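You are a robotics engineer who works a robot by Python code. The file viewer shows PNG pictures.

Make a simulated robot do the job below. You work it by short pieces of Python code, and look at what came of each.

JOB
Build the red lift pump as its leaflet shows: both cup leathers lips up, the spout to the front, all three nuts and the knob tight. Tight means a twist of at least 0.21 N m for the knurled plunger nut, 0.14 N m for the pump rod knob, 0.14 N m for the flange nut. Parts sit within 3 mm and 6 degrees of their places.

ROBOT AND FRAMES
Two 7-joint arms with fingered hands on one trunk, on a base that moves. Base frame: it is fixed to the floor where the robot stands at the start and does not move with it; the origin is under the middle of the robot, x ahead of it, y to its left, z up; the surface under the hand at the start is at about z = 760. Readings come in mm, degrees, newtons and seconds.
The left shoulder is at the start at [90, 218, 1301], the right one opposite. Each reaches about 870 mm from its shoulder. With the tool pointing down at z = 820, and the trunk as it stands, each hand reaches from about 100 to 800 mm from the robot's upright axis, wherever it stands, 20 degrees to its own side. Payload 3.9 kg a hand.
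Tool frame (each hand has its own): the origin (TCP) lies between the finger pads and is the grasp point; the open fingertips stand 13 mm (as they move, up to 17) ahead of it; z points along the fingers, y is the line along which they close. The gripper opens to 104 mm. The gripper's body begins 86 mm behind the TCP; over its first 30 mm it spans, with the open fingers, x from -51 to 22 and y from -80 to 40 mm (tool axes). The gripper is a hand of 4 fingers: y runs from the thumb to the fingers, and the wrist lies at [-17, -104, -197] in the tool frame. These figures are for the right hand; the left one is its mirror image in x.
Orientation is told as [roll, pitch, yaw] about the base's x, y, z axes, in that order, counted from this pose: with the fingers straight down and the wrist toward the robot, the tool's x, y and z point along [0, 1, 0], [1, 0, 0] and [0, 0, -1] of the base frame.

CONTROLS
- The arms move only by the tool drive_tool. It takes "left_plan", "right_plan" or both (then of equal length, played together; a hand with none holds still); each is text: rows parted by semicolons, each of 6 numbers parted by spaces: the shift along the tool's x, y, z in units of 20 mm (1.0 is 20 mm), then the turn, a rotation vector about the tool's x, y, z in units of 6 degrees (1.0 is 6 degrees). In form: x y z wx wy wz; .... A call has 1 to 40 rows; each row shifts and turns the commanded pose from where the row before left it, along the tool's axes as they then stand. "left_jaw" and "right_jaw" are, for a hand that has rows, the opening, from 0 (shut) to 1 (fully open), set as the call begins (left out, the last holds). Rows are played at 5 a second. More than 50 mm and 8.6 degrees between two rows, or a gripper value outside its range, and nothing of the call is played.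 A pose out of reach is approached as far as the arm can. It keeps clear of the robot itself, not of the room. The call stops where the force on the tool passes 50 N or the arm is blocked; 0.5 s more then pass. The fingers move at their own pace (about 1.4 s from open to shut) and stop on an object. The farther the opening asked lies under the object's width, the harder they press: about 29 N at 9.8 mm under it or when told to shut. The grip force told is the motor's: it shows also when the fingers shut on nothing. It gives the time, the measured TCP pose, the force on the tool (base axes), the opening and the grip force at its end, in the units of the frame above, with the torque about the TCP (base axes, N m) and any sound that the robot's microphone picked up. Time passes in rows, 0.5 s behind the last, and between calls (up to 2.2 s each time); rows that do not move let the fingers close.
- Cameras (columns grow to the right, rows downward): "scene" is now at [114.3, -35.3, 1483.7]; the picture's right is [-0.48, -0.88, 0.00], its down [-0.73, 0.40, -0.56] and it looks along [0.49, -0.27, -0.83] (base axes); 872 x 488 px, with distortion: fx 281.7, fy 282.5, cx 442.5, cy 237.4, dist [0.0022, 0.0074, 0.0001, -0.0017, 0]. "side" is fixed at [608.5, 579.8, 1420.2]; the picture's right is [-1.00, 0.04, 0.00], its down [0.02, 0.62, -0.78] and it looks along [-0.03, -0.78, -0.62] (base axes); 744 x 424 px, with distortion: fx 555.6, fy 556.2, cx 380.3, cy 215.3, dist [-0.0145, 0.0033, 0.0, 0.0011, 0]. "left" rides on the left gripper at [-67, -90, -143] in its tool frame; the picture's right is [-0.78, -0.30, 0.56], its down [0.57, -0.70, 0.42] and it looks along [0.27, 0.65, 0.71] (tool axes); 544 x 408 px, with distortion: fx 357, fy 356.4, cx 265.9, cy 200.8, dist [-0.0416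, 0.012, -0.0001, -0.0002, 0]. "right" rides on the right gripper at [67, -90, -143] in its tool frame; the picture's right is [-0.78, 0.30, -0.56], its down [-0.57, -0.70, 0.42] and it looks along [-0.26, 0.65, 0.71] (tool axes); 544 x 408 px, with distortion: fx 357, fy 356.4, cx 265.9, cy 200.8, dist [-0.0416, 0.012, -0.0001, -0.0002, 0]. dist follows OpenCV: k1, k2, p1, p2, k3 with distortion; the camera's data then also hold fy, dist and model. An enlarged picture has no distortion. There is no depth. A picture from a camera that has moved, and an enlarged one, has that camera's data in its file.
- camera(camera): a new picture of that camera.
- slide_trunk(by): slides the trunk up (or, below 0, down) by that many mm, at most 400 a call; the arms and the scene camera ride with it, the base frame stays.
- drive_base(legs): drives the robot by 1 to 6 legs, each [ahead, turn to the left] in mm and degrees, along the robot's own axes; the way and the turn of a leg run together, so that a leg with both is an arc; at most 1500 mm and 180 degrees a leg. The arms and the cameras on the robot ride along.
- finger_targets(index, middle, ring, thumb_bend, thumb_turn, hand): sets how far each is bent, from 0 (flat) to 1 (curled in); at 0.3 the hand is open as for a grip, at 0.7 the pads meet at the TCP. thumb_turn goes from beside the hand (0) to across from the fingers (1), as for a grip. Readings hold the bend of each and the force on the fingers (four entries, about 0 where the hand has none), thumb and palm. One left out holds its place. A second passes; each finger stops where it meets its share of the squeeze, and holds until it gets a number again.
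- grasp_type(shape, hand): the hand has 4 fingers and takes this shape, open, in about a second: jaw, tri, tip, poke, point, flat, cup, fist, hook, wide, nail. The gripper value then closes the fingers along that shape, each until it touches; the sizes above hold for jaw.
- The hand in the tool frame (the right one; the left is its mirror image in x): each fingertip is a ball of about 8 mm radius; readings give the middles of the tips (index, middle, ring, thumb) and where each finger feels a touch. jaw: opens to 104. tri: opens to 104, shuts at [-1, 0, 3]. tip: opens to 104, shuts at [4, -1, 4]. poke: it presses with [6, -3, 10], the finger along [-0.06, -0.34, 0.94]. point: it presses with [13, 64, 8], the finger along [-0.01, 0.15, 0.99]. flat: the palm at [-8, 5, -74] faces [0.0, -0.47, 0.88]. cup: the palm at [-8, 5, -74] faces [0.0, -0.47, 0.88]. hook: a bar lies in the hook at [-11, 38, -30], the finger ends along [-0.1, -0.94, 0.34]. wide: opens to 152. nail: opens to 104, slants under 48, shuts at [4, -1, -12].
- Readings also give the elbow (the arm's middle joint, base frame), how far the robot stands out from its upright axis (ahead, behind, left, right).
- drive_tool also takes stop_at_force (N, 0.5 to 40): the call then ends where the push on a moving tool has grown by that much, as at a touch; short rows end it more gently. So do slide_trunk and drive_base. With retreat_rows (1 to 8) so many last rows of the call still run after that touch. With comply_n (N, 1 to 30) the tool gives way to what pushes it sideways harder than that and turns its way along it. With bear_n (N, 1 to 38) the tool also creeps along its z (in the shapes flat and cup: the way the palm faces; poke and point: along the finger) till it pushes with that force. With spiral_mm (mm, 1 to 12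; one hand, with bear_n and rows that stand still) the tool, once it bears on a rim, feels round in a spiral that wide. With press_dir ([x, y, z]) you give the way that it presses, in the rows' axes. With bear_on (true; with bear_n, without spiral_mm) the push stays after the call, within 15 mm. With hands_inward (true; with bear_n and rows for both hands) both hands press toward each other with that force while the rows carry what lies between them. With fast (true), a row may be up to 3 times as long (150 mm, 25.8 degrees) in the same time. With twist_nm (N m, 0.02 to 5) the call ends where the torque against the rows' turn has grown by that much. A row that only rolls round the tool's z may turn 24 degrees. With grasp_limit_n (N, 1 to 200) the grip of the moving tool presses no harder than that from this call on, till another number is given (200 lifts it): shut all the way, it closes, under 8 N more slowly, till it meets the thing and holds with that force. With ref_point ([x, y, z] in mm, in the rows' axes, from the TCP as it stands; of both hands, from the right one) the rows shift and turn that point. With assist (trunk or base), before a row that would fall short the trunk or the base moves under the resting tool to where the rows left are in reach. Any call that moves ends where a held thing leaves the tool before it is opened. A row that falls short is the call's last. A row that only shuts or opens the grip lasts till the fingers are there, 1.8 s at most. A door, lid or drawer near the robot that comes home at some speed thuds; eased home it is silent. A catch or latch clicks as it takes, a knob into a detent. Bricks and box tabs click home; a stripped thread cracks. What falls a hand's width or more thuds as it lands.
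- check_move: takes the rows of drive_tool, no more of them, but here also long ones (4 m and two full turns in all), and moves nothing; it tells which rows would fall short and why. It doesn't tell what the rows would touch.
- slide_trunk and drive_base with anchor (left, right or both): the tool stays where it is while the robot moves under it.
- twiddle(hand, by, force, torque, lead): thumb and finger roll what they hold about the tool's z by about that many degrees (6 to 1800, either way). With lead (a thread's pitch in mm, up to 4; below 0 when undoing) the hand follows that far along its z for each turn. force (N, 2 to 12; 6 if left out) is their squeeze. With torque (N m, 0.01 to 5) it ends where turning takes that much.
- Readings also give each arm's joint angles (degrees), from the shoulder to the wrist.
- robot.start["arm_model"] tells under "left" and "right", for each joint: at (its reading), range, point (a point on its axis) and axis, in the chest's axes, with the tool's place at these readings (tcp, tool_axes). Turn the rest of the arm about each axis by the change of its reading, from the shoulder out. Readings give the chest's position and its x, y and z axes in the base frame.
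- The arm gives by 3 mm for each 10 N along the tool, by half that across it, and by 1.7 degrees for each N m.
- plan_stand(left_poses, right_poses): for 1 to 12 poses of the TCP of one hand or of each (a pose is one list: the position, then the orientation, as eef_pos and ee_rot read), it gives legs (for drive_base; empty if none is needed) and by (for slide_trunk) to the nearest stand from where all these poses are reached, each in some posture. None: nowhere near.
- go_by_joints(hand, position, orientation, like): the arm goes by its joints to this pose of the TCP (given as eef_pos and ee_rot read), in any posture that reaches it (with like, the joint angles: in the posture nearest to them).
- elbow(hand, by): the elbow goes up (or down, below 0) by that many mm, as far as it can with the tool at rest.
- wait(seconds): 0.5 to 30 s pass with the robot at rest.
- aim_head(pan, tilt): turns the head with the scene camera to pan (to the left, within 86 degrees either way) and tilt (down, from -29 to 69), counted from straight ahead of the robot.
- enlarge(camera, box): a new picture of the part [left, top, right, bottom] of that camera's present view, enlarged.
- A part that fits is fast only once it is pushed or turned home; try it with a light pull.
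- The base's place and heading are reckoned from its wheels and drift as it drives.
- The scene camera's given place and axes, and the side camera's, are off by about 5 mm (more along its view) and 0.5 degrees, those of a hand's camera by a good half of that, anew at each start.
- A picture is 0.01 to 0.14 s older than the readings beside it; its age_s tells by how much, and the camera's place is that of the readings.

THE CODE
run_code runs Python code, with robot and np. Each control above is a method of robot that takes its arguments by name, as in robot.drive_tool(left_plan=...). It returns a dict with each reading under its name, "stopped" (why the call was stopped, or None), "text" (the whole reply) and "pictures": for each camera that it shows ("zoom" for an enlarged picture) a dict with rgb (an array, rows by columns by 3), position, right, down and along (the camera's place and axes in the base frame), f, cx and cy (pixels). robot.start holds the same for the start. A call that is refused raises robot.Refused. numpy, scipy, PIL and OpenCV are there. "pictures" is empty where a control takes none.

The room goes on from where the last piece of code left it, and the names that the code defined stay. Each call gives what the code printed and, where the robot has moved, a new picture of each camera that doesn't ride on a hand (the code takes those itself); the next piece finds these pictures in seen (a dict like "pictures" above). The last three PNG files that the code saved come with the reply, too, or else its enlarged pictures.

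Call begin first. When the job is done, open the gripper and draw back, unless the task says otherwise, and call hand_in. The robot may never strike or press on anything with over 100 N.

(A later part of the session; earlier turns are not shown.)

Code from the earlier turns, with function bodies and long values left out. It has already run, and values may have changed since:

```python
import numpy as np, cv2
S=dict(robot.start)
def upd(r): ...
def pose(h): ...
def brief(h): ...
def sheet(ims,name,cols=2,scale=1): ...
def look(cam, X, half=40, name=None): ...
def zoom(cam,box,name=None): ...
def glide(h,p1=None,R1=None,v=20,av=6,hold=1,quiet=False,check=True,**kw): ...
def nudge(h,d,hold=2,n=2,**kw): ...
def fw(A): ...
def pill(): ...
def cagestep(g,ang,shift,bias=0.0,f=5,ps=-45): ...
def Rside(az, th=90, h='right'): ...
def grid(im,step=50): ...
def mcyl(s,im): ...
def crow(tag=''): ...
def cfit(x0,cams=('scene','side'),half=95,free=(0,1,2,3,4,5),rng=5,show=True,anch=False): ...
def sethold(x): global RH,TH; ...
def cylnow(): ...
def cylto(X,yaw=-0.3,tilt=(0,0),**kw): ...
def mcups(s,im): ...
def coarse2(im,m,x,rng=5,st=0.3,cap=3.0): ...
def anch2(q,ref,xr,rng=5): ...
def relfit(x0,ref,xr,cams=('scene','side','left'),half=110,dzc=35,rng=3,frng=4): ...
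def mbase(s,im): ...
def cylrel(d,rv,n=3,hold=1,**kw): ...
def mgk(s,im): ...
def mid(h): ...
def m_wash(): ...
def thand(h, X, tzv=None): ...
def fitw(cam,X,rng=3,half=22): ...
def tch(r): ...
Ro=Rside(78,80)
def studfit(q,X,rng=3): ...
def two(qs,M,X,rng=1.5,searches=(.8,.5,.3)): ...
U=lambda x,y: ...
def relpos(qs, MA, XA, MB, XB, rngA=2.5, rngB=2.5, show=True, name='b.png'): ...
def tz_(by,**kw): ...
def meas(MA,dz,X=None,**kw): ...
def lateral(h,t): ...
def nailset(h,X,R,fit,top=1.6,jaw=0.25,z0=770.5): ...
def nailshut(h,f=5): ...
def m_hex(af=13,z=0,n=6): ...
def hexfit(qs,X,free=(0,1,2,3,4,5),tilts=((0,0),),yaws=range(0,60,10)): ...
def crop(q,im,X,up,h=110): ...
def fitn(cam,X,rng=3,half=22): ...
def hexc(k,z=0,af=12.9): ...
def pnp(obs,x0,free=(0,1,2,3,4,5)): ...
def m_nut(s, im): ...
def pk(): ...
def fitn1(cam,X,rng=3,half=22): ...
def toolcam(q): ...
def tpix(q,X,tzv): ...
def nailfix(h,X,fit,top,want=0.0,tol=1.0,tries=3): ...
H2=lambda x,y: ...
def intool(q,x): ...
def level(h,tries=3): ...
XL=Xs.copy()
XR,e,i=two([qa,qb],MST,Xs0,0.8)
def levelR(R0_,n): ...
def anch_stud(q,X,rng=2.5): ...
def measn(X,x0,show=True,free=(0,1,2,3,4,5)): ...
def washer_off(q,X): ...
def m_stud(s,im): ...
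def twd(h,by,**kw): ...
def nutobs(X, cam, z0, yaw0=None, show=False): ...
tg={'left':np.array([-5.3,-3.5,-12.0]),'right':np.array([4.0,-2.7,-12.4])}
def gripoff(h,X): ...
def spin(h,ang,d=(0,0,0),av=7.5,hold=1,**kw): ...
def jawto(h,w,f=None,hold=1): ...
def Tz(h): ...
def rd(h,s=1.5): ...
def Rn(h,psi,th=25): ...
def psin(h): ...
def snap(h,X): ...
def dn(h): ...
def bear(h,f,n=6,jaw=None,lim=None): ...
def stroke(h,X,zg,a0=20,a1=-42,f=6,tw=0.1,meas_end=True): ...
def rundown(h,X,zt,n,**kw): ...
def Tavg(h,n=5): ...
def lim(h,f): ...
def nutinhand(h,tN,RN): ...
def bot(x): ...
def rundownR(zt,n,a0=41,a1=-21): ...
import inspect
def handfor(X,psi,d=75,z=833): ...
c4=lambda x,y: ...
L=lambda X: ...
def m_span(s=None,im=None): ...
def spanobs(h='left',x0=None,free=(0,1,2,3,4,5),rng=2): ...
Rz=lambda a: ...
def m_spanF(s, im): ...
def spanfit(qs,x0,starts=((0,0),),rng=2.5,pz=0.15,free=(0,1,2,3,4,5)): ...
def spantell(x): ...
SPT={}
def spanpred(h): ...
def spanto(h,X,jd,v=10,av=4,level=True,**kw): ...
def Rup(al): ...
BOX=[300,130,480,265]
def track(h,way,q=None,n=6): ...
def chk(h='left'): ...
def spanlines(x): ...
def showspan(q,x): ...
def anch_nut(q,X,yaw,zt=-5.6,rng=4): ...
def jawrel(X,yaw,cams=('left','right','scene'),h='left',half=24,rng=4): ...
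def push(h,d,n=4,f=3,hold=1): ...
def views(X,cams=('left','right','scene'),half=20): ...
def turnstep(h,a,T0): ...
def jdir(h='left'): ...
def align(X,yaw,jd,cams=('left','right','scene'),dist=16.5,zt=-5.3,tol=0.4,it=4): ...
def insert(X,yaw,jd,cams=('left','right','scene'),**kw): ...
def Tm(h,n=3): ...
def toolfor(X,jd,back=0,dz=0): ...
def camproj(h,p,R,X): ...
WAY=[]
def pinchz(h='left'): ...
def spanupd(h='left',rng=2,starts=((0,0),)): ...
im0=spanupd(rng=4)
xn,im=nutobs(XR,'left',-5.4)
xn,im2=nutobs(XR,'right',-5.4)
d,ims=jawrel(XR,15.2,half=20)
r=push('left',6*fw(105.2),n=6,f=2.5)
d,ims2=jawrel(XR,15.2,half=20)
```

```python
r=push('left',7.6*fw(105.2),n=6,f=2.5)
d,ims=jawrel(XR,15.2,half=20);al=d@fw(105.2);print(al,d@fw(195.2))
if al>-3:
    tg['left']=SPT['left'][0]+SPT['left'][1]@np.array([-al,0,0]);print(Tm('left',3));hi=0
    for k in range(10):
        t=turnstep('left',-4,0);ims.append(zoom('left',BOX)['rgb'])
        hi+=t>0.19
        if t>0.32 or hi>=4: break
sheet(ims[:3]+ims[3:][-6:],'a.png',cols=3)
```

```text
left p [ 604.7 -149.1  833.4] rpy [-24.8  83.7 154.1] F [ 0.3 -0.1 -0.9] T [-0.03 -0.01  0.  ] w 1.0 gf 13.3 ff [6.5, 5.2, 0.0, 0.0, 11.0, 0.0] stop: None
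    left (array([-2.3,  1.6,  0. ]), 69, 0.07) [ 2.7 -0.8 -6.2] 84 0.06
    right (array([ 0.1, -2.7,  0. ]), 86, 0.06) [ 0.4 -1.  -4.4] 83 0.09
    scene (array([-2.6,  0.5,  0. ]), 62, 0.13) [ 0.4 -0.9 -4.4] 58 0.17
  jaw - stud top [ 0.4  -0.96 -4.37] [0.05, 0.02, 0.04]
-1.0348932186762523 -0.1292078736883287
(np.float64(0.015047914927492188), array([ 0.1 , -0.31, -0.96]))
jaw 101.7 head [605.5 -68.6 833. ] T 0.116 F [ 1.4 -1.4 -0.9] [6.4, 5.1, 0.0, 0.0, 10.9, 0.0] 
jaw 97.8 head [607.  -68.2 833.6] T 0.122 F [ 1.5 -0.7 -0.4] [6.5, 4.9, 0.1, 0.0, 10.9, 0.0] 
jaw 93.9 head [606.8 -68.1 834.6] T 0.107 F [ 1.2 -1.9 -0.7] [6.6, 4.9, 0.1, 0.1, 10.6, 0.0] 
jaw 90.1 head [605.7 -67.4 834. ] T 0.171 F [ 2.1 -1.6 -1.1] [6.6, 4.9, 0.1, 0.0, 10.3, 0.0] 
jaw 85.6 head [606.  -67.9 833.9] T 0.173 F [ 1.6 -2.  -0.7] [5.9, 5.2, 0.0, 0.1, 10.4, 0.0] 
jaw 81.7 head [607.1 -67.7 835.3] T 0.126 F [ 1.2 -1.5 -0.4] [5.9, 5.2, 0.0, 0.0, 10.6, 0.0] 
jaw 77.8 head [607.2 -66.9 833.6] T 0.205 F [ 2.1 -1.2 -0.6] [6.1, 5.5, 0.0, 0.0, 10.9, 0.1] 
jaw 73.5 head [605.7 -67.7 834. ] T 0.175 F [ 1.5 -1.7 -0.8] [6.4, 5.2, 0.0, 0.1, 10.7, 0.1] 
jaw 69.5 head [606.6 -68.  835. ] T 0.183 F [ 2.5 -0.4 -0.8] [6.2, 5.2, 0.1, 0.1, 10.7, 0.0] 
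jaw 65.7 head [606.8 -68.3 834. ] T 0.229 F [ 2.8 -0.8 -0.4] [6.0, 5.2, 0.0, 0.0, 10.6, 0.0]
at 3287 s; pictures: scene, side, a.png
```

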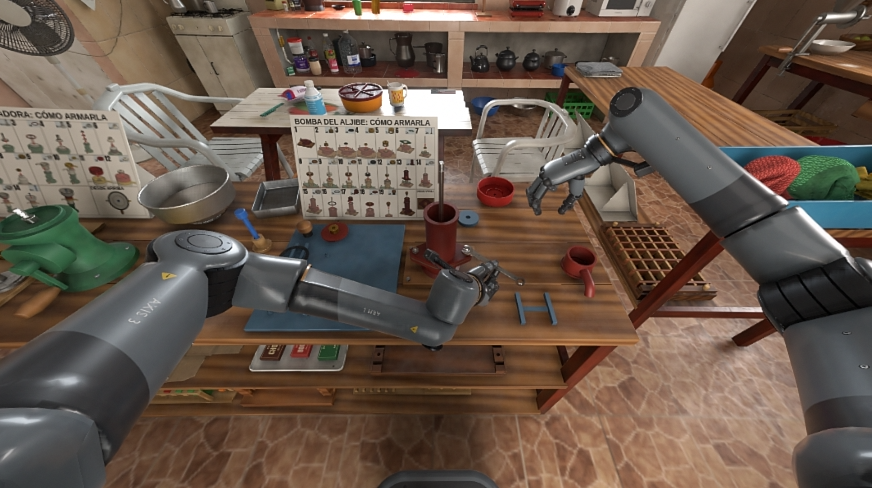

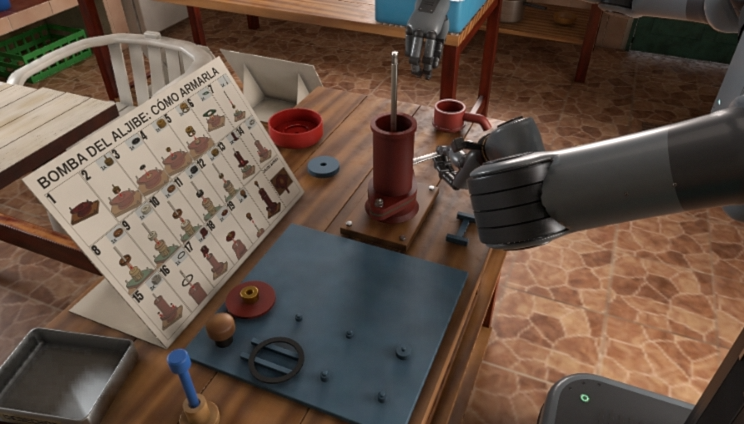

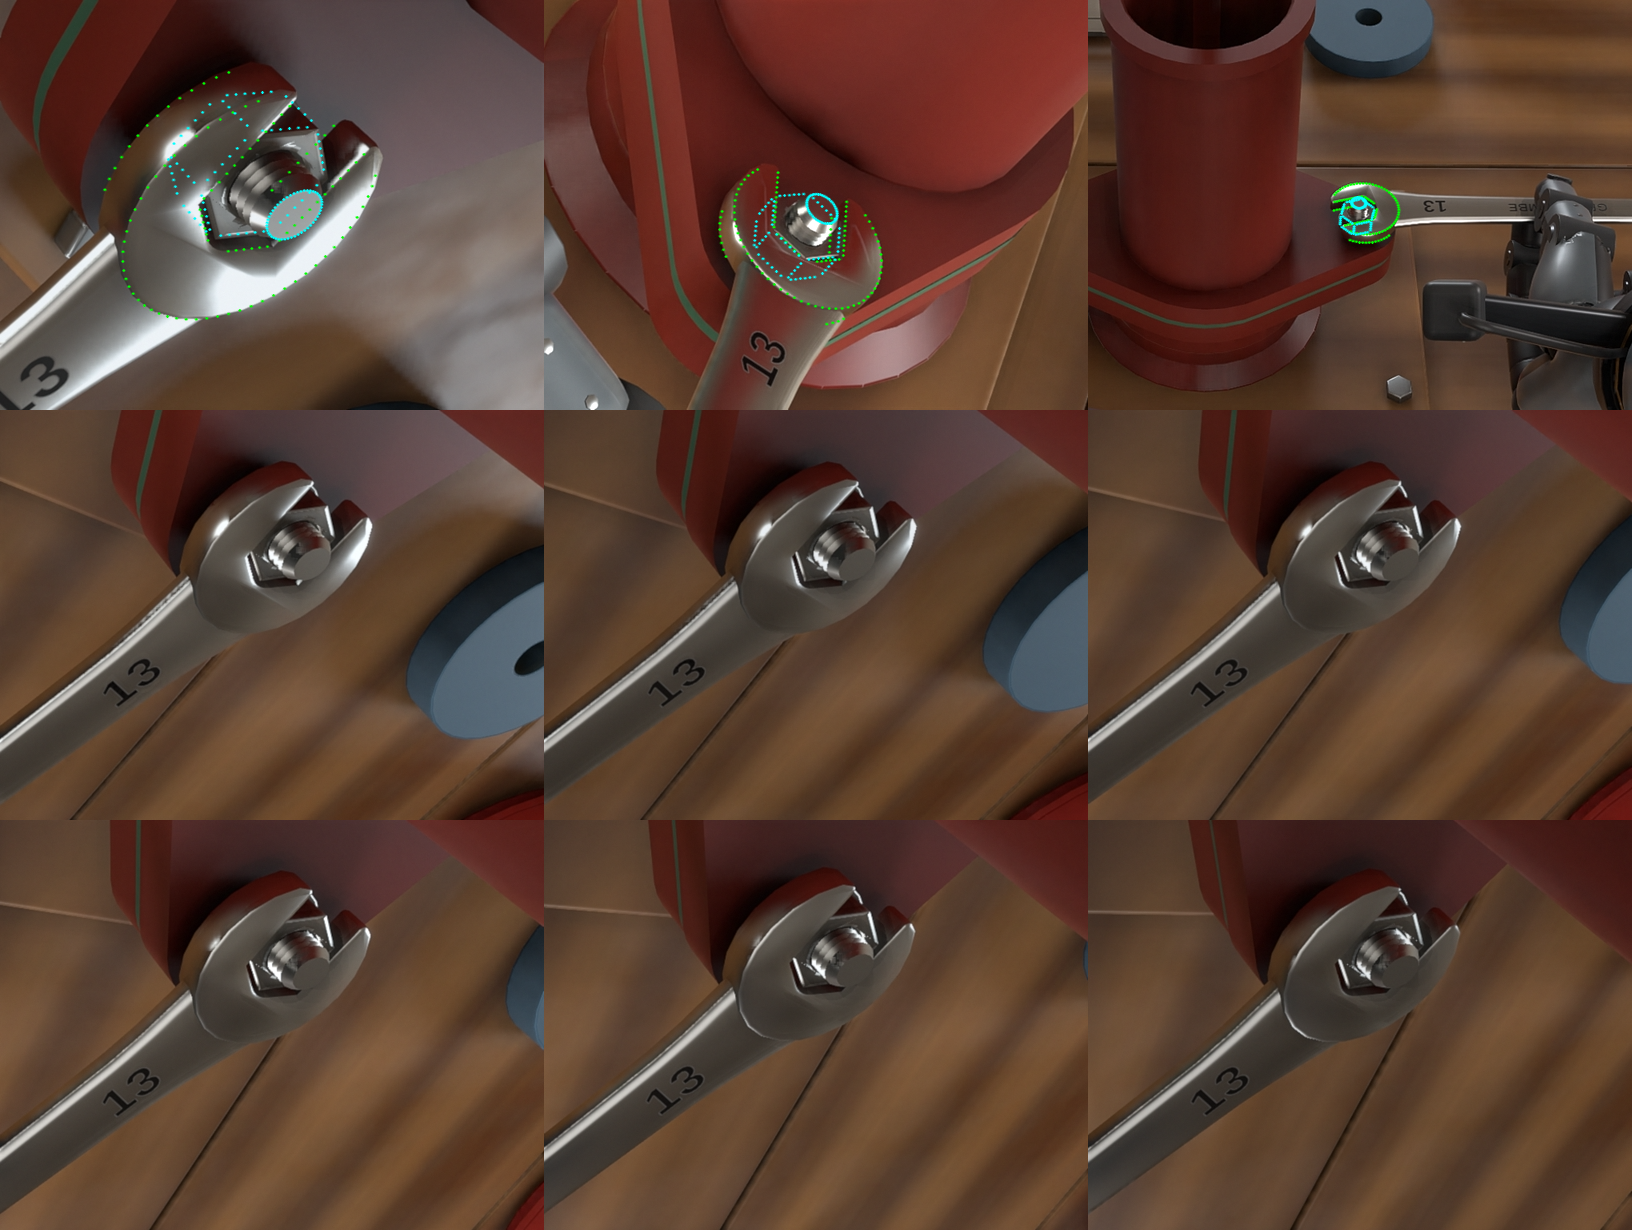

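```python
ims=[];print(S['left_joint angles'])
for k in range(4):
    t=turnstep('left',-4,0);ims.append(zoom('left',BOX)['rgb']);print('    ',S['left_joint angles'])
    if t>0.32: break
print(Tm('left',6))
sheet(ims,'a.png',cols=2)
```

```text
[67.2, 32.4, -99.8, 103.6, 8.5, -46.4, -95.7]
jaw 61.7 head [605.7 -68.6 834.3] T 0.26 F [ 2.9 -1.1 -0.5] [6.1, 5.3, 0.0, 0.1, 10.6, 0.0] 
     [67.8, 35.0, -100.7, 104.9, 8.3, -42.0, -98.0]
jaw 57.7 head [606.3 -67.2 833.5] T 0.301 F [ 3.5 -1.3 -0.9] [6.3, 5.0, 0.0, 0.2, 10.5, 0.1] 
     [68.6, 37.4, -101.7, 105.9, 8.2, -37.4, -100.2]
jaw 53.8 head [607.6 -68.1 834. ] T 0.268 F [ 2.8 -1.7 -0.8] [6.3, 5.0, 0.0, 0.1, 10.5, 0.0] 
     [69.2, 39.5, -102.7, 106.4, 7.8, -32.8, -102.4]
jaw 49.8 head [607.3 -68.6 833.8] T 0.272 F [ 3.2 -1.8 -0.7] [6.0, 5.3, 0.0, 0.1, 10.7, 0.0] 
     [70.1, 41.5, -103.9, 106.7, 7.7, -28.0, -104.6]
(np.float64(0.2671156812831942), array([ 2.95, -1.83, -0.49]))
at 3298 s; pictures: scene, side, a.png
```

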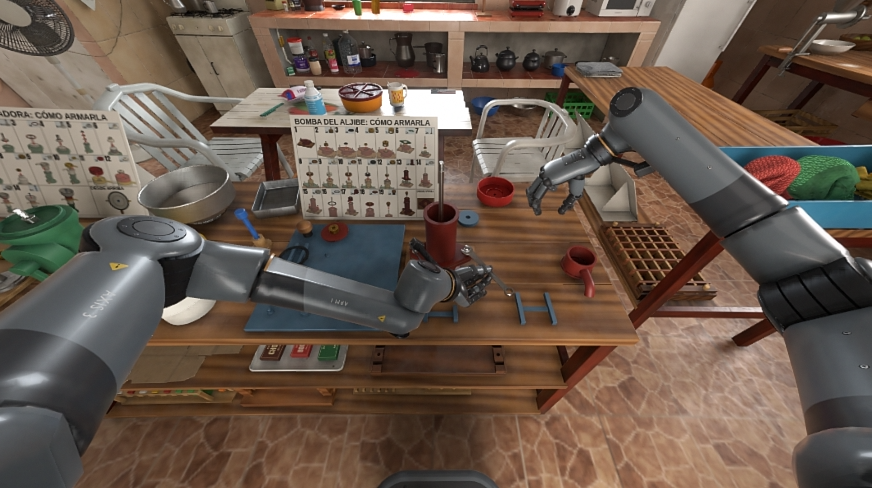

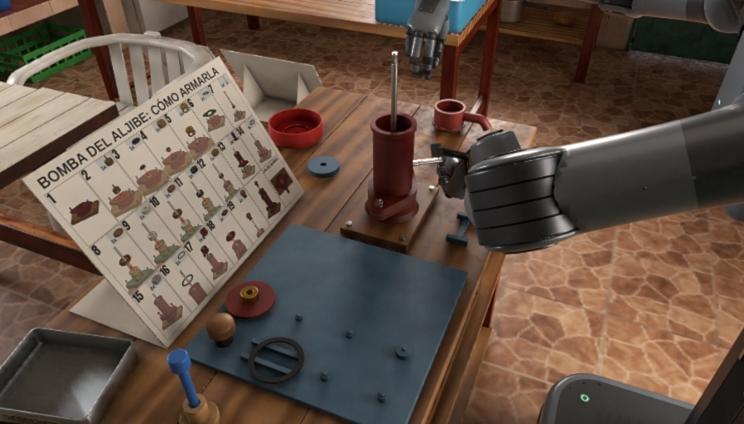

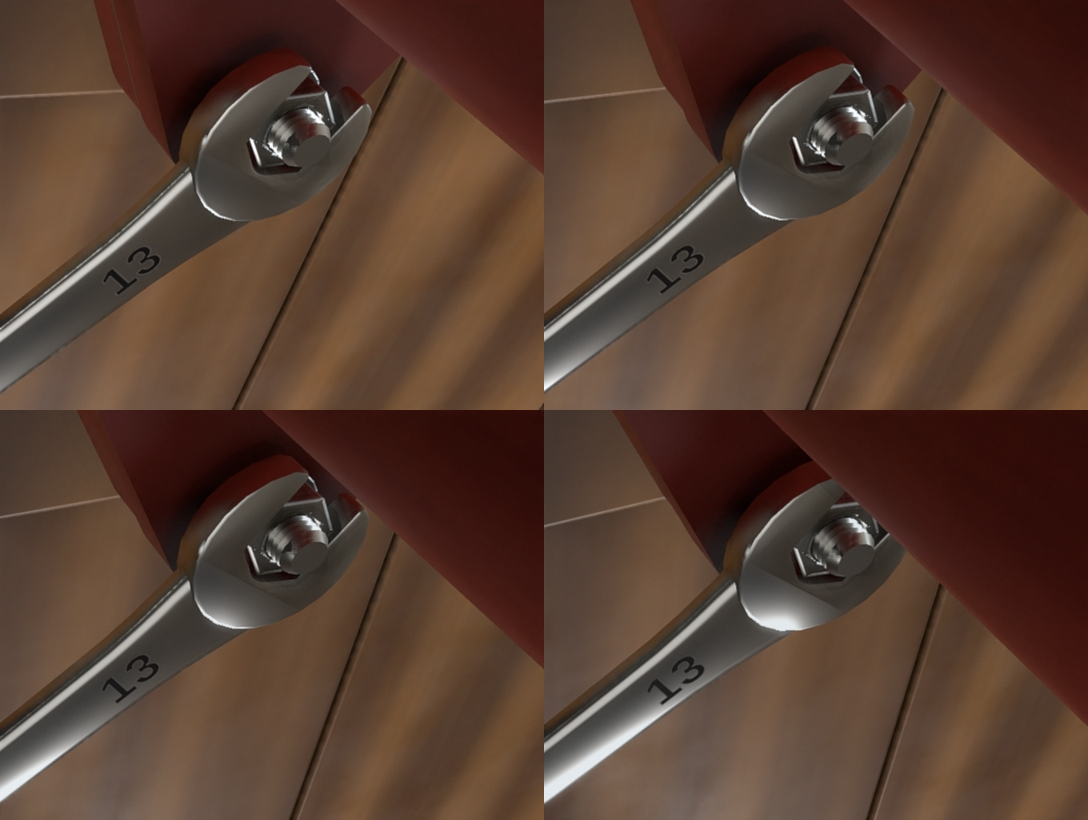

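```python
r=spin('left',2.5,av=1,hold=1);t_,f=Tm('left',2);print('unloaded',round(t_,3),f.round(1))
r=push('left',-22*fw(jdir()),n=6,f=4)
print('free',Tm('left',3))
xn,im=nutobs(XR,'right',-5.4);im0=spanupd(rng=3);pinchz()
tz_(25);ims=[im,im0]
for k in (8,6,4,2):
    P_,R_=WAY[k];glide('left',P_+[0,0,-10],R_,v=14,av=7,quiet=True);print(pose('left')[0].round(0),S['left_joint angles'],S['left_finger forces'])
glide('left',[475,150,915],[0,0,0],v=14,av=7);chk()
sheet(ims,'a.png',cols=3)
```

```text
unloaded 0.078 [ 1.7  0.3 -0.3]
left p [ 525.2 -132.8  831.9] rpy [-24.7  83.7 100.9] F [-0.3  0.3 -0.4] T [-0.02 -0.01  0.  ] w 0.0 gf 13.5 ff [6.6, 5.5, 0.0, 0.1, 11.3, 0.0] stop: None
free (np.float64(-0.00521038956766635), array([ 0.18,  0.01, -0.92]))
  nut top -5.18 yaw 23.7 0.69 (array([ 0.1, -2.7,  0. ]), 86, 0.07)
  in tool [-81.2   2.8   1.5] 105 0.05  head [591.2 -85.3 832.4] jaw dir 51.5 ring end up 0.5 roll -0.2
  handle middle at the pinch [0.  0.8 3. ] axis [ 1.   -0.06  0.02] normal [-0.06 -0.99 -0.1 ]
[453. -87. 934.] [69.0, 40.2, -98.9, 132.3, 9.8, -72.6, -87.9] [6.3, 5.3, 0.0, 0.1, 10.9, 0.0]
[465. -37. 946.] [53.3, 41.4, -82.1, 134.8, 10.5, -79.3, -53.8] [6.2, 5.4, 0.0, 0.0, 11.0, 0.0]
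[468.  24. 943.] [36.3, 41.1, -64.2, 136.9, 10.0, -84.7, -20.0] [6.0, 5.5, 0.0, 0.0, 11.2, 0.0]
[458.  86. 929.] [19.2, 36.6, -46.7, 138.5, 7.9, -91.7, 11.6] [5.8, 5.4, 0.0, 0.0, 11.0, 0.1]
left p [475.6 148.9 913.7] rpy [-0.4 -0.3 -0.2] F [-0.7 -0.3 -1.2] T [ 0.03 -0.01  0.  ] w 0.0 gf 12.9 ff [5.8, 5.1, 0.1, 0.0, 10.7, 0.1] stop: None
    [5.8, 5.1, 0.1, 0.0, 10.7, 0.1] ['left_touch: [[-8.0, 2.8, 3.1], [11.1, 0.8, 2.9], -, [-0.2, -2.5, 4.3]]'] [7.0, 26.0, -28.5, 134.6, 4.5, -96.1, 39.6]
at 3318 s; pictures: scene, side, a.png
```

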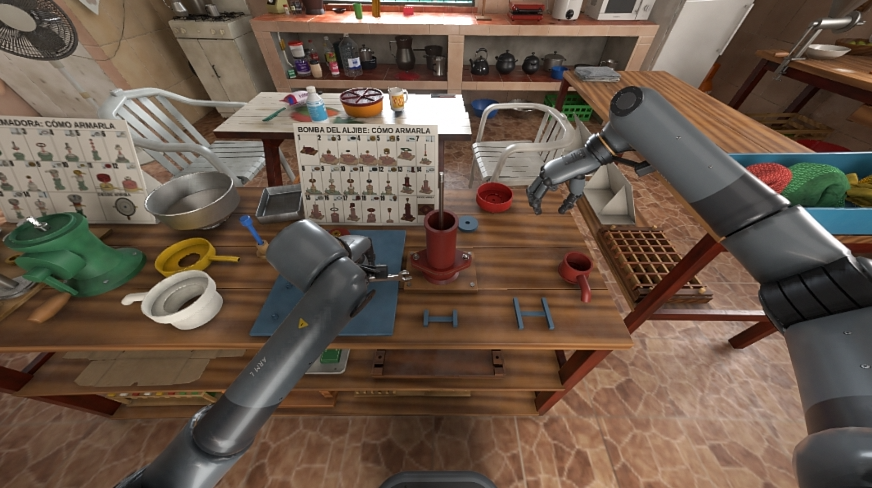

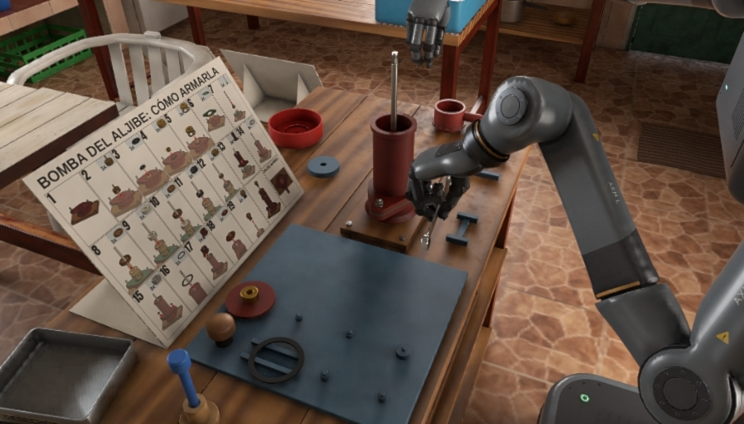

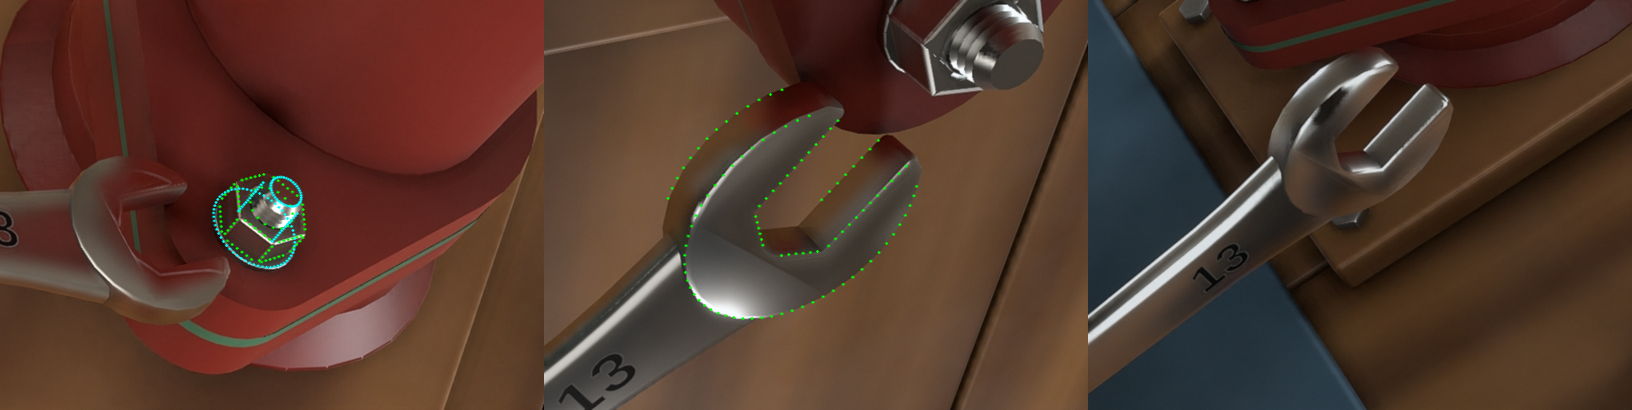

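```python
ims=[]
glide('left',[480,190,910],Rside(-85,80,'left'),v=16,av=7,quiet=True)
glide('left',[490,170,890],Rup(-105),v=16,av=7,quiet=True);chk()
glide('right',[560,-280,980],[0,0,45],v=25,av=7,quiet=True)
glide('right',[490,-220,960],Ro,v=25,av=7,quiet=True)
glide('right',[500,-170,920],Ro,v=25,quiet=True)
glide('right',[500,-70,895],Ro,v=20);print(S['right_joint angles'])
im0=spanupd(rng=4);pinchz()
spanto('left',[560,100,875],-9.5,v=10)
spanto('left',XL+[0,0,15]-24*fw(-9.5),-9.5,v=10,stop_at_force=3)
r=upd(robot.slide_trunk(by=-20,stop_at_force=2));print(r['stopped'],S['left_joint angles'],S['chest position'])
im0=spanupd(rng=3)
xn,im=nutobs(XL,'left',-5.6);xn2,im2=nutobs(XL,'right',-5.6)
yw=(xn[5]%60+xn2[5]%60)/2
d,ims2=insert(XL,yw,yw-30,it=5)
sheet(ims2,'a.png',cols=3)
```

```text
[6.4, 5.2, 0.0, 0.0, 10.8, 0.0] ['left_touch: [[-7.5, 2.9, 3.1], [11.2, 1.5, 4.3], -, [1.3, -1.0, 3.5]]'] [15.0, 37.8, -6.0, 97.1, 95.1, -100.4, 102.6]
right p [499.5 -71.2 893. ] rpy [ 79.7  -0.1 -11.5] F [0.  0.  0.5] T [-0.02 -0.01  0.  ] w 35.6 gf 0.0 ff [0.1, 0.0, 0.0, 0.0, 0.0, 0.0] stop: None
[10.8, 65.5, -43.7, 123.8, 130.8, 11.5, 6.7]
  in tool [-81.3   4.7   3.3] 102 0.04  head [567.  145.2 885.1] jaw dir 0.5 ring end up 4.3 roll 4.8
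  handle middle at the pinch [0.  1.4 4. ] axis [ 1.   -0.07  0.01] normal [-0.07 -0.99 -0.08]
  at [558.3 101.4 876.2] F [ 0.3  0.7 -1. ] [19.8, 36.2, -12.9, 95.4, 90.2, -101.3, 94.7] 
  at [583.   63.4 852.5] F [-0.1 -0.3 -0.5] [24.5, 31.2, -17.6, 87.9, 86.7, -97.5, 93.2] 
None [24.5, 31.2, -17.4, 88.2, 86.7, -97.6, 93.4] [1.2, -1.2, 1163.1]
  in tool [-81.3   4.    2.3] 93 0.05  head [582.9  64.1 833.6] jaw dir -8.1 ring end up -0.7 roll -0.2
  nut top -5.24 yaw 21.1 0.83 (array([ 2. , -0.4,  0. ]), 94, 0.06)
  nut top -5.65 yaw 19.8 0.76 (array([ 0.1, -0.6,  0. ]), 103, 0.05)
    left (array([ 2. , -0.5,  0. ]), 96, 0.05) [-24.8   5.   -4.7] 89 0.06
    right (array([ 0.1, -0.5,  0. ]), 103, 0.04) [-24.8   4.5  -5.3] 59 0.17
    scene (array([0.1, 0.1, 0. ]), 68, 0.17) [-24.9   4.3  -5.3] 59 0.11
  jaw - stud top [-24.95   4.31  -5.17] [0.04, 0.03, 0.04]
  along -25.3 side 0.11 up 0.13 jaw -7.9
    left (array([2.1, 1.2, 0. ]), 103, 0.07) [-17.7  -0.3  -6.9] 89 0.07
    right (array([-0.2, -0.9,  0. ]), 104, 0.04) [-15.6   4.   -6. ] 64 0.15
    scene (array([-0.2,  0.2,  0. ]), 69, 0.15) [-16.    2.1  -6. ] 53 0.16
  jaw - stud top [-17.02   2.06  -4.96] [0.05, 0.15, 0.13]
  along -17.1 side -0.79 up 0.34 jaw -8.0
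    left (array([2.9, 3.5, 0. ]), 96, 0.09) [-16.7   0.1  -7.8] 95 0.06
    right (array([-0.1, -0.8,  0. ]), 103, 0.04) [-15.6   3.6  -5.6] 69 0.14
    scene (array([-0.1,  0. ,  0. ]), 61, 0.17) [-15.8   3.3  -5.6] 57 0.16
  jaw - stud top [-15.84   3.22  -5.4 ] [0.16, 0.1, 0.07]
  along -16.2 side 0.56 up -0.1 jaw -8.1
    left (array([ 1.8, -0.5,  0. ]), 100, 0.05) [-16.6   1.8  -5.5] 95 0.06
    right (array([-0.1, -0.8,  0. ]), 96, 0.04) [-18.3  -0.6  -4. ] 71 0.15
    scene (array([-0.1,  0.1,  0. ]), 67, 0.15) [-17.5   1.6  -4. ] 60 0.17
  jaw - stud top [-16.41   1.81  -5.34] [0.16, 0.12, 0.04]
  along -16.5 side -0.93 up -0.04 jaw -8.2
    left (array([1.8, 0.4, 0. ]), 101, 0.06) [-16.3   2.2  -6.1] 94 0.08
    right (array([-0.1, -0.8,  0. ]), 103, 0.05) [-16.6   2.8  -4.9] 70 0.13
    scene (array([-0.1, -0.1,  0. ]), 64, 0.15) [-16.4   3.3  -4.9] 57 0.16
  jaw - stud top [-16.03   3.31  -5.24] [0.07, 0.05, 0.05]
  along -16.4 side 0.61 up 0.06 jaw -8.3
Traceback (most recent call last):
  File "code482", line 15, in <module>
    d,ims2=insert(XL,yw,yw-30,it=5)
           ~~~~~~^^^^^^^^^^^^^^^^^^
  File "code463", line 10, in insert
    al,ims=align(X,yaw,jd,cams,**kw)
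           ~~~~~^^^^^^^^^^^^^^^^^^^^
  File "code463", line 8, in align
    raise RuntimeError('not aligned')
RuntimeError: not aligned
at 3348 s; pictures: scene, side, 5327_zoom.png, 5328_zoom.png, 5329_zoom.png
```

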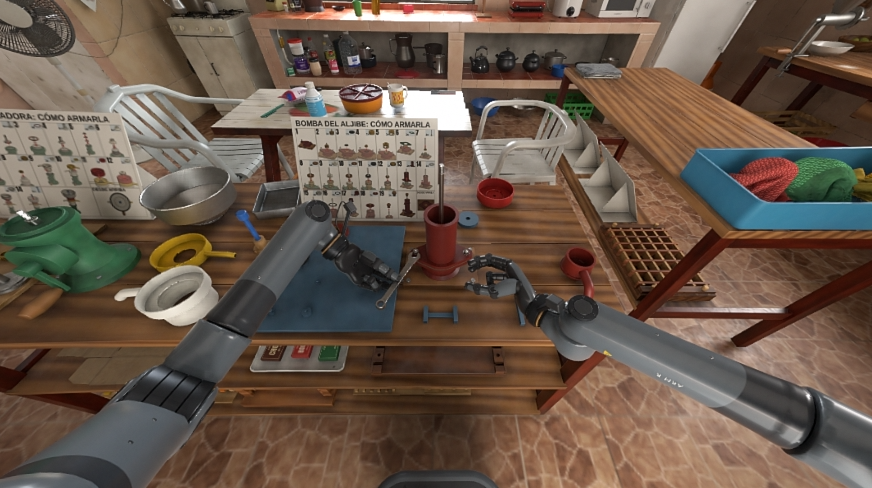

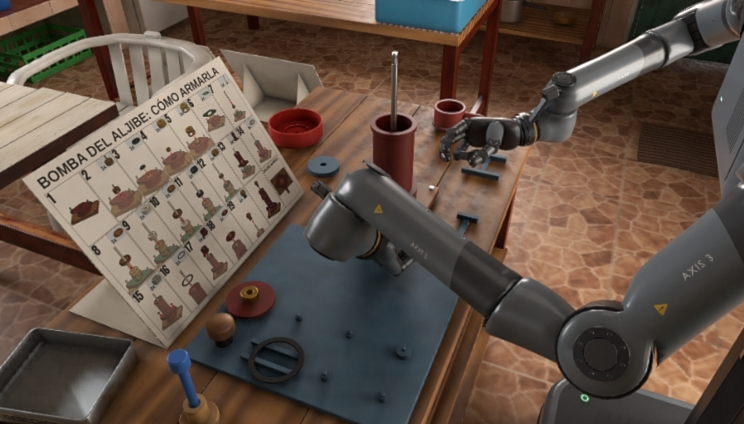

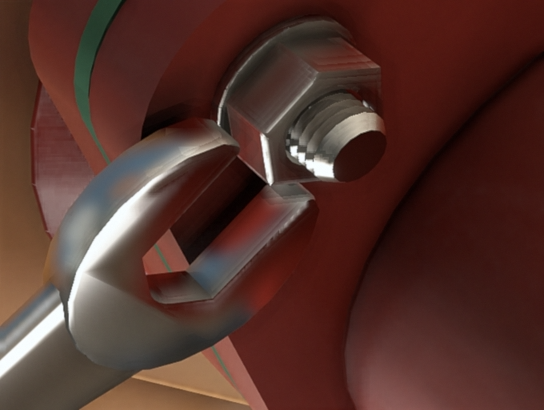

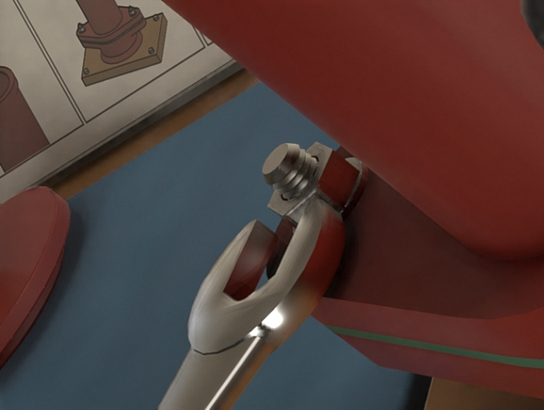

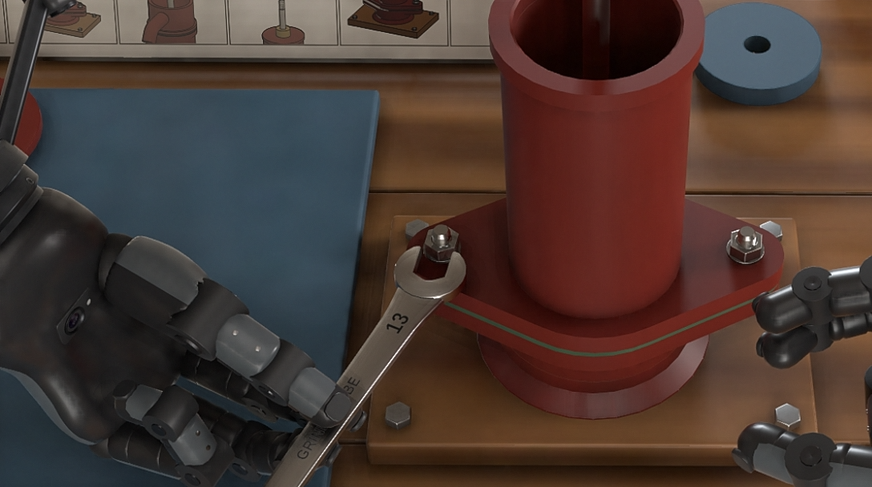

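```python
src=inspect.getsource(align).replace("-la*l+max","-0.5*la*l+max");exec(src)
d,ims=insert(XL,yw,yw-30,it=5,tol=0.45);al=d@fw(yw-30);print('along',al)
if al>-3:
    tg['left']=SPT['left'][0]+SPT['left'][1]@np.array([-al,0,0]);print(Tm('left',2))
    for k in range(3):
        t_=turnstep('left',-3,0)
        if t_>0.32: break
    print(Tm('left',5))
sheet(ims,'a.png',cols=3)
```

```text
left (array([1.8, 1.4, 0. ]), 105, 0.06) [-16.1   1.1  -6.3] 94 0.07
    right (array([-0.1, -0.8,  0. ]), 101, 0.05) [-16.8   0.9  -4.9] 70 0.15
    scene (array([-0.1,  0.2,  0. ]), 69, 0.15) [-16.4   1.8  -4.9] 58 0.14
  jaw - stud top [-15.85   1.98  -5.54] [0.06, 0.09, 0.08]
  along -16.0 side -0.67 up -0.24 jaw -8.2
    left (array([1.8, 1.4, 0. ]), 105, 0.06) [-16.1   1.2  -6.3] 94 0.07
    right (array([-0.2, -0.8,  0. ]), 97, 0.05) [-16.7   1.1  -4.9] 67 0.14
    scene (array([-0.1,  0. ,  0. ]), 66, 0.16) [-16.5   2.   -4.9] 57 0.17
  jaw - stud top [-15.81   2.14  -5.55] [0.05, 0.07, 0.07]
  along -15.9 side -0.51 up -0.25 jaw -8.1
    left (array([1.8, 1.3, 0. ]), 104, 0.06) [-16.    1.3  -6.2] 96 0.07
    right (array([-0.1, -0.8,  0. ]), 98, 0.05) [-16.8   1.   -4.9] 74 0.14
    scene (array([-0.1,  0. ,  0. ]), 64, 0.15) [-16.4   2.   -4.9] 60 0.16
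  jaw - stud top [-15.81   2.14  -5.55] [0.03, 0.04, 0.05]
  along -15.9 side -0.5 up -0.25 jaw -8.1
    left (array([ 2.5, -0.6,  0. ]), 104, 0.05) [-15.7   3.4  -5.7] 94 0.07
    right (array([-0.1, -0.7,  0. ]), 102, 0.05) [-15.1   4.   -6.3] 66 0.16
    scene (array([-0.3,  0.2,  0. ]), 67, 0.15) [-15.2   3.   -6.3] 53 0.16
  jaw - stud top [-15.74   3.08  -5.83] [0.1, 0.11, 0.18]
  along -16.0 side 0.43 up -0.53 jaw -8.1
left p [534.4  96.7 829.3] rpy [-44.8  84.   20.4] F [-0.6  0.1 -0.6] T [0.04 0.01 0.02] w 0.1 gf 12.5 ff [6.2, 4.6, 0.0, 0.0, 10.5, 0.0] stop: None
    left (array([2.7, 1.8, 0. ]), 104, 0.07) [-1.2 -0.5 -6.5] 87 0.09
    right (array([-0.2, -0.7,  0. ]), 88, 0.05) [ 0.9  2.7 -7. ] 58 0.14
    scene (array([-0.1,  0.2,  0. ]), 57, 0.15) [ 0.5  0.4 -7. ] 35 0.26
  jaw - stud top [-0.91  0.4  -5.72] [0.06, 0.19, 0.23]
along -0.9617513013282618
(np.float64(0.003257720357276078), array([ 0.04,  0.07, -0.59]))
jaw -11.2 head [607.8  60.9 833.3] T 0.024 F [ 1.1 -0.7 -1.1] [6.8, 5.1, 0.0, 0.0, 11.0, 0.0] 
jaw -14.1 head [607.4  60.6 833.9] T 0.052 F [-0.7 -0.3 -0.8] [6.6, 5.1, 0.0, 0.0, 11.0, 0.0] 
jaw -17.4 head [607.5  60.8 833.5] T 0.06 F [ 0.5 -1.  -0.6] [6.6, 5.2, 0.1, 0.0, 11.0, 0.0] 
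(np.float64(0.026331555676443207), array([ 0.1 , -0.31, -0.84]))
at 3362 s; pictures: scene, side, a.png
```

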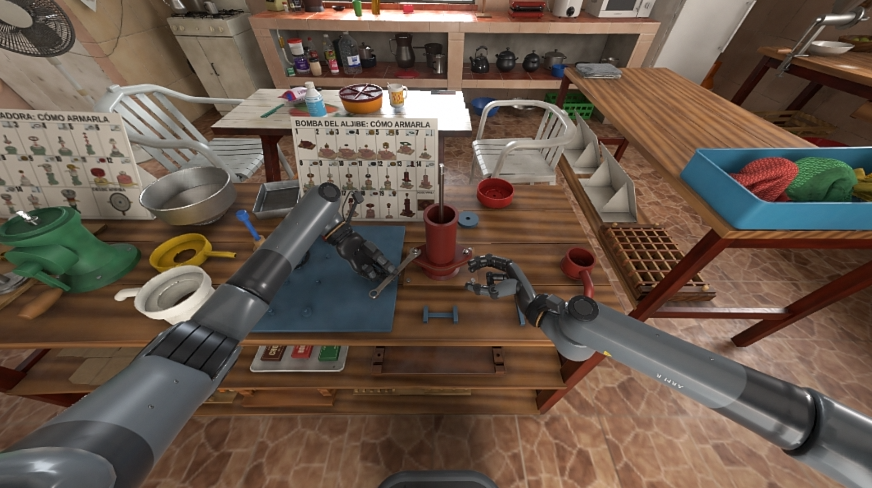

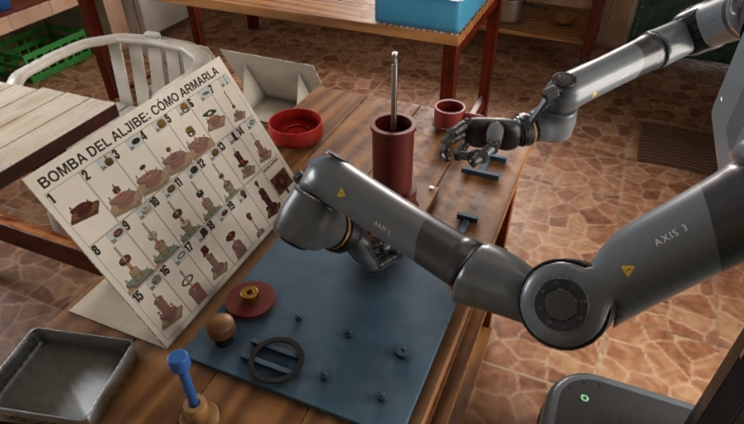

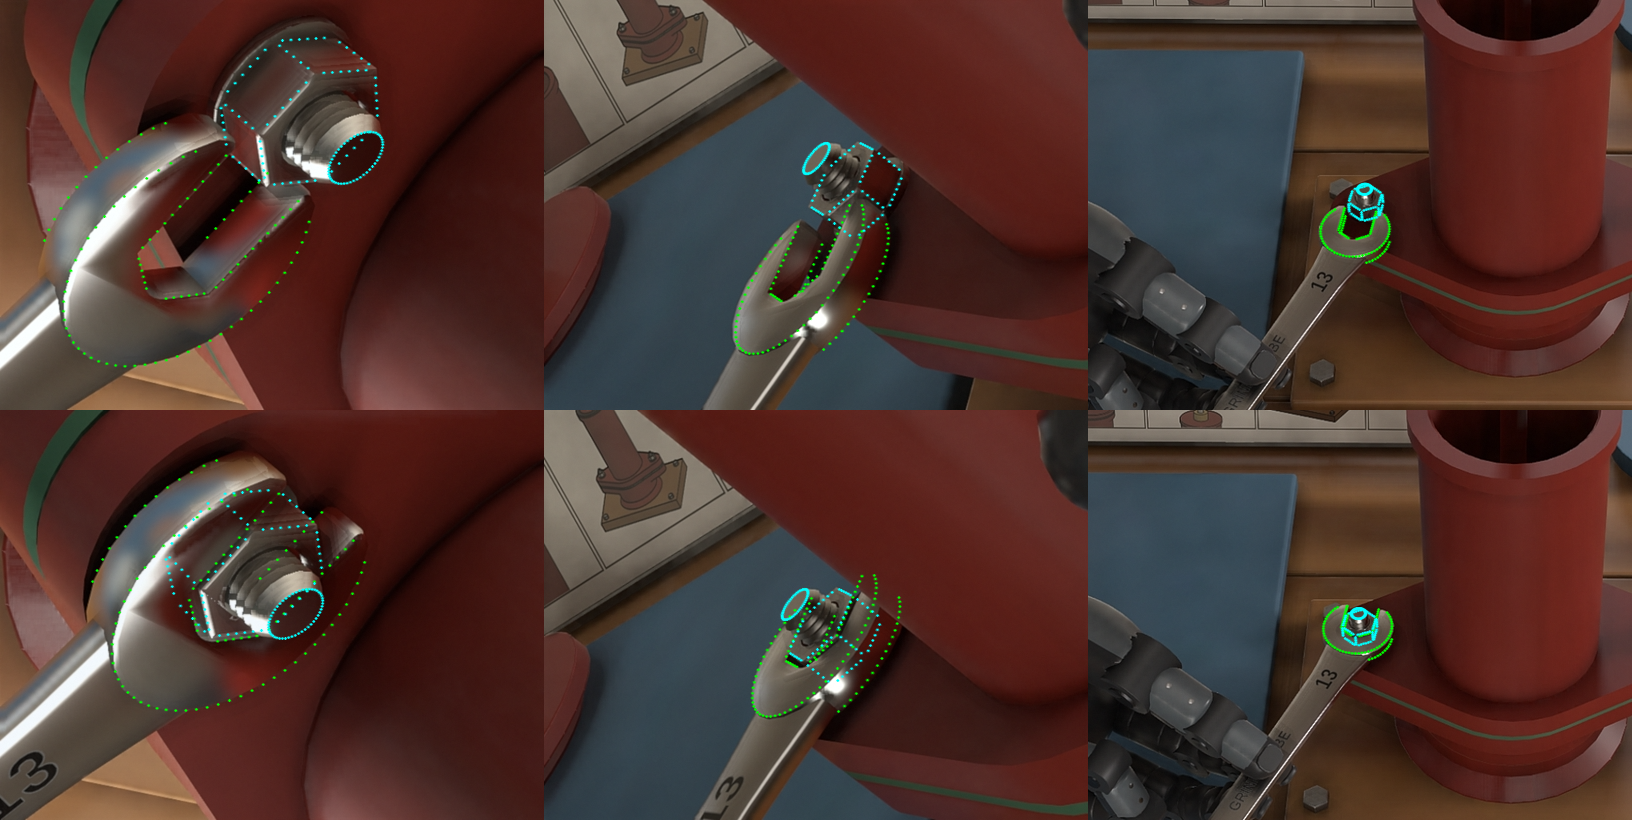

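```python
ims=[]
for k in range(6):
    t_=turnstep('left',-3.5,0);ims.append(zoom('left',BOX)['rgb']);print('    ',S['left_joint angles'])
    if t_>0.32 or S['left_joint angles'][3]<30 or S['left_joint angles'][5]<-110: break
sheet(ims,'a.png',cols=3)
```

```text
jaw -20.5 head [606.9  60.3 833.1] T 0.077 F [-0.2 -0.4 -0.9] [6.9, 4.2, 0.0, 0.0, 10.1, 0.1] 
     [40.4, 27.6, -22.2, 64.2, 87.3, -105.6, 76.8]
jaw -24.2 head [607.   60.7 832.9] T 0.082 F [ 0.3 -1.4 -0.6] [6.5, 4.6, 0.1, 0.1, 10.1, 0.0] 
     [45.2, 28.5, -27.2, 58.1, 90.7, -106.2, 72.2]
jaw -27.7 head [607.6  60.7 831.5] T 0.132 F [-0.1 -1.8 -0.5] [6.1, 4.6, 0.0, 0.0, 10.1, 0.0] 
     [49.0, 26.8, -28.8, 51.5, 89.8, -107.9, 66.8]
jaw -31.0 head [608.6  61.9 833.6] T 0.127 F [-1.1 -1.3 -1.1] [6.6, 4.4, 0.1, 0.0, 9.9, 0.1] 
     [53.8, 24.4, -30.6, 42.8, 88.8, -109.7, 60.8]
jaw -34.8 head [606.6  61.4 833.1] T 0.104 F [-1.8 -0.3 -0.6] [6.5, 4.4, 0.0, 0.1, 10.1, 0.1] 
     [63.0, 18.7, -34.7, 23.7, 86.8, -110.0, 49.1]
at 3373 s; pictures: scene, side, a.png
```

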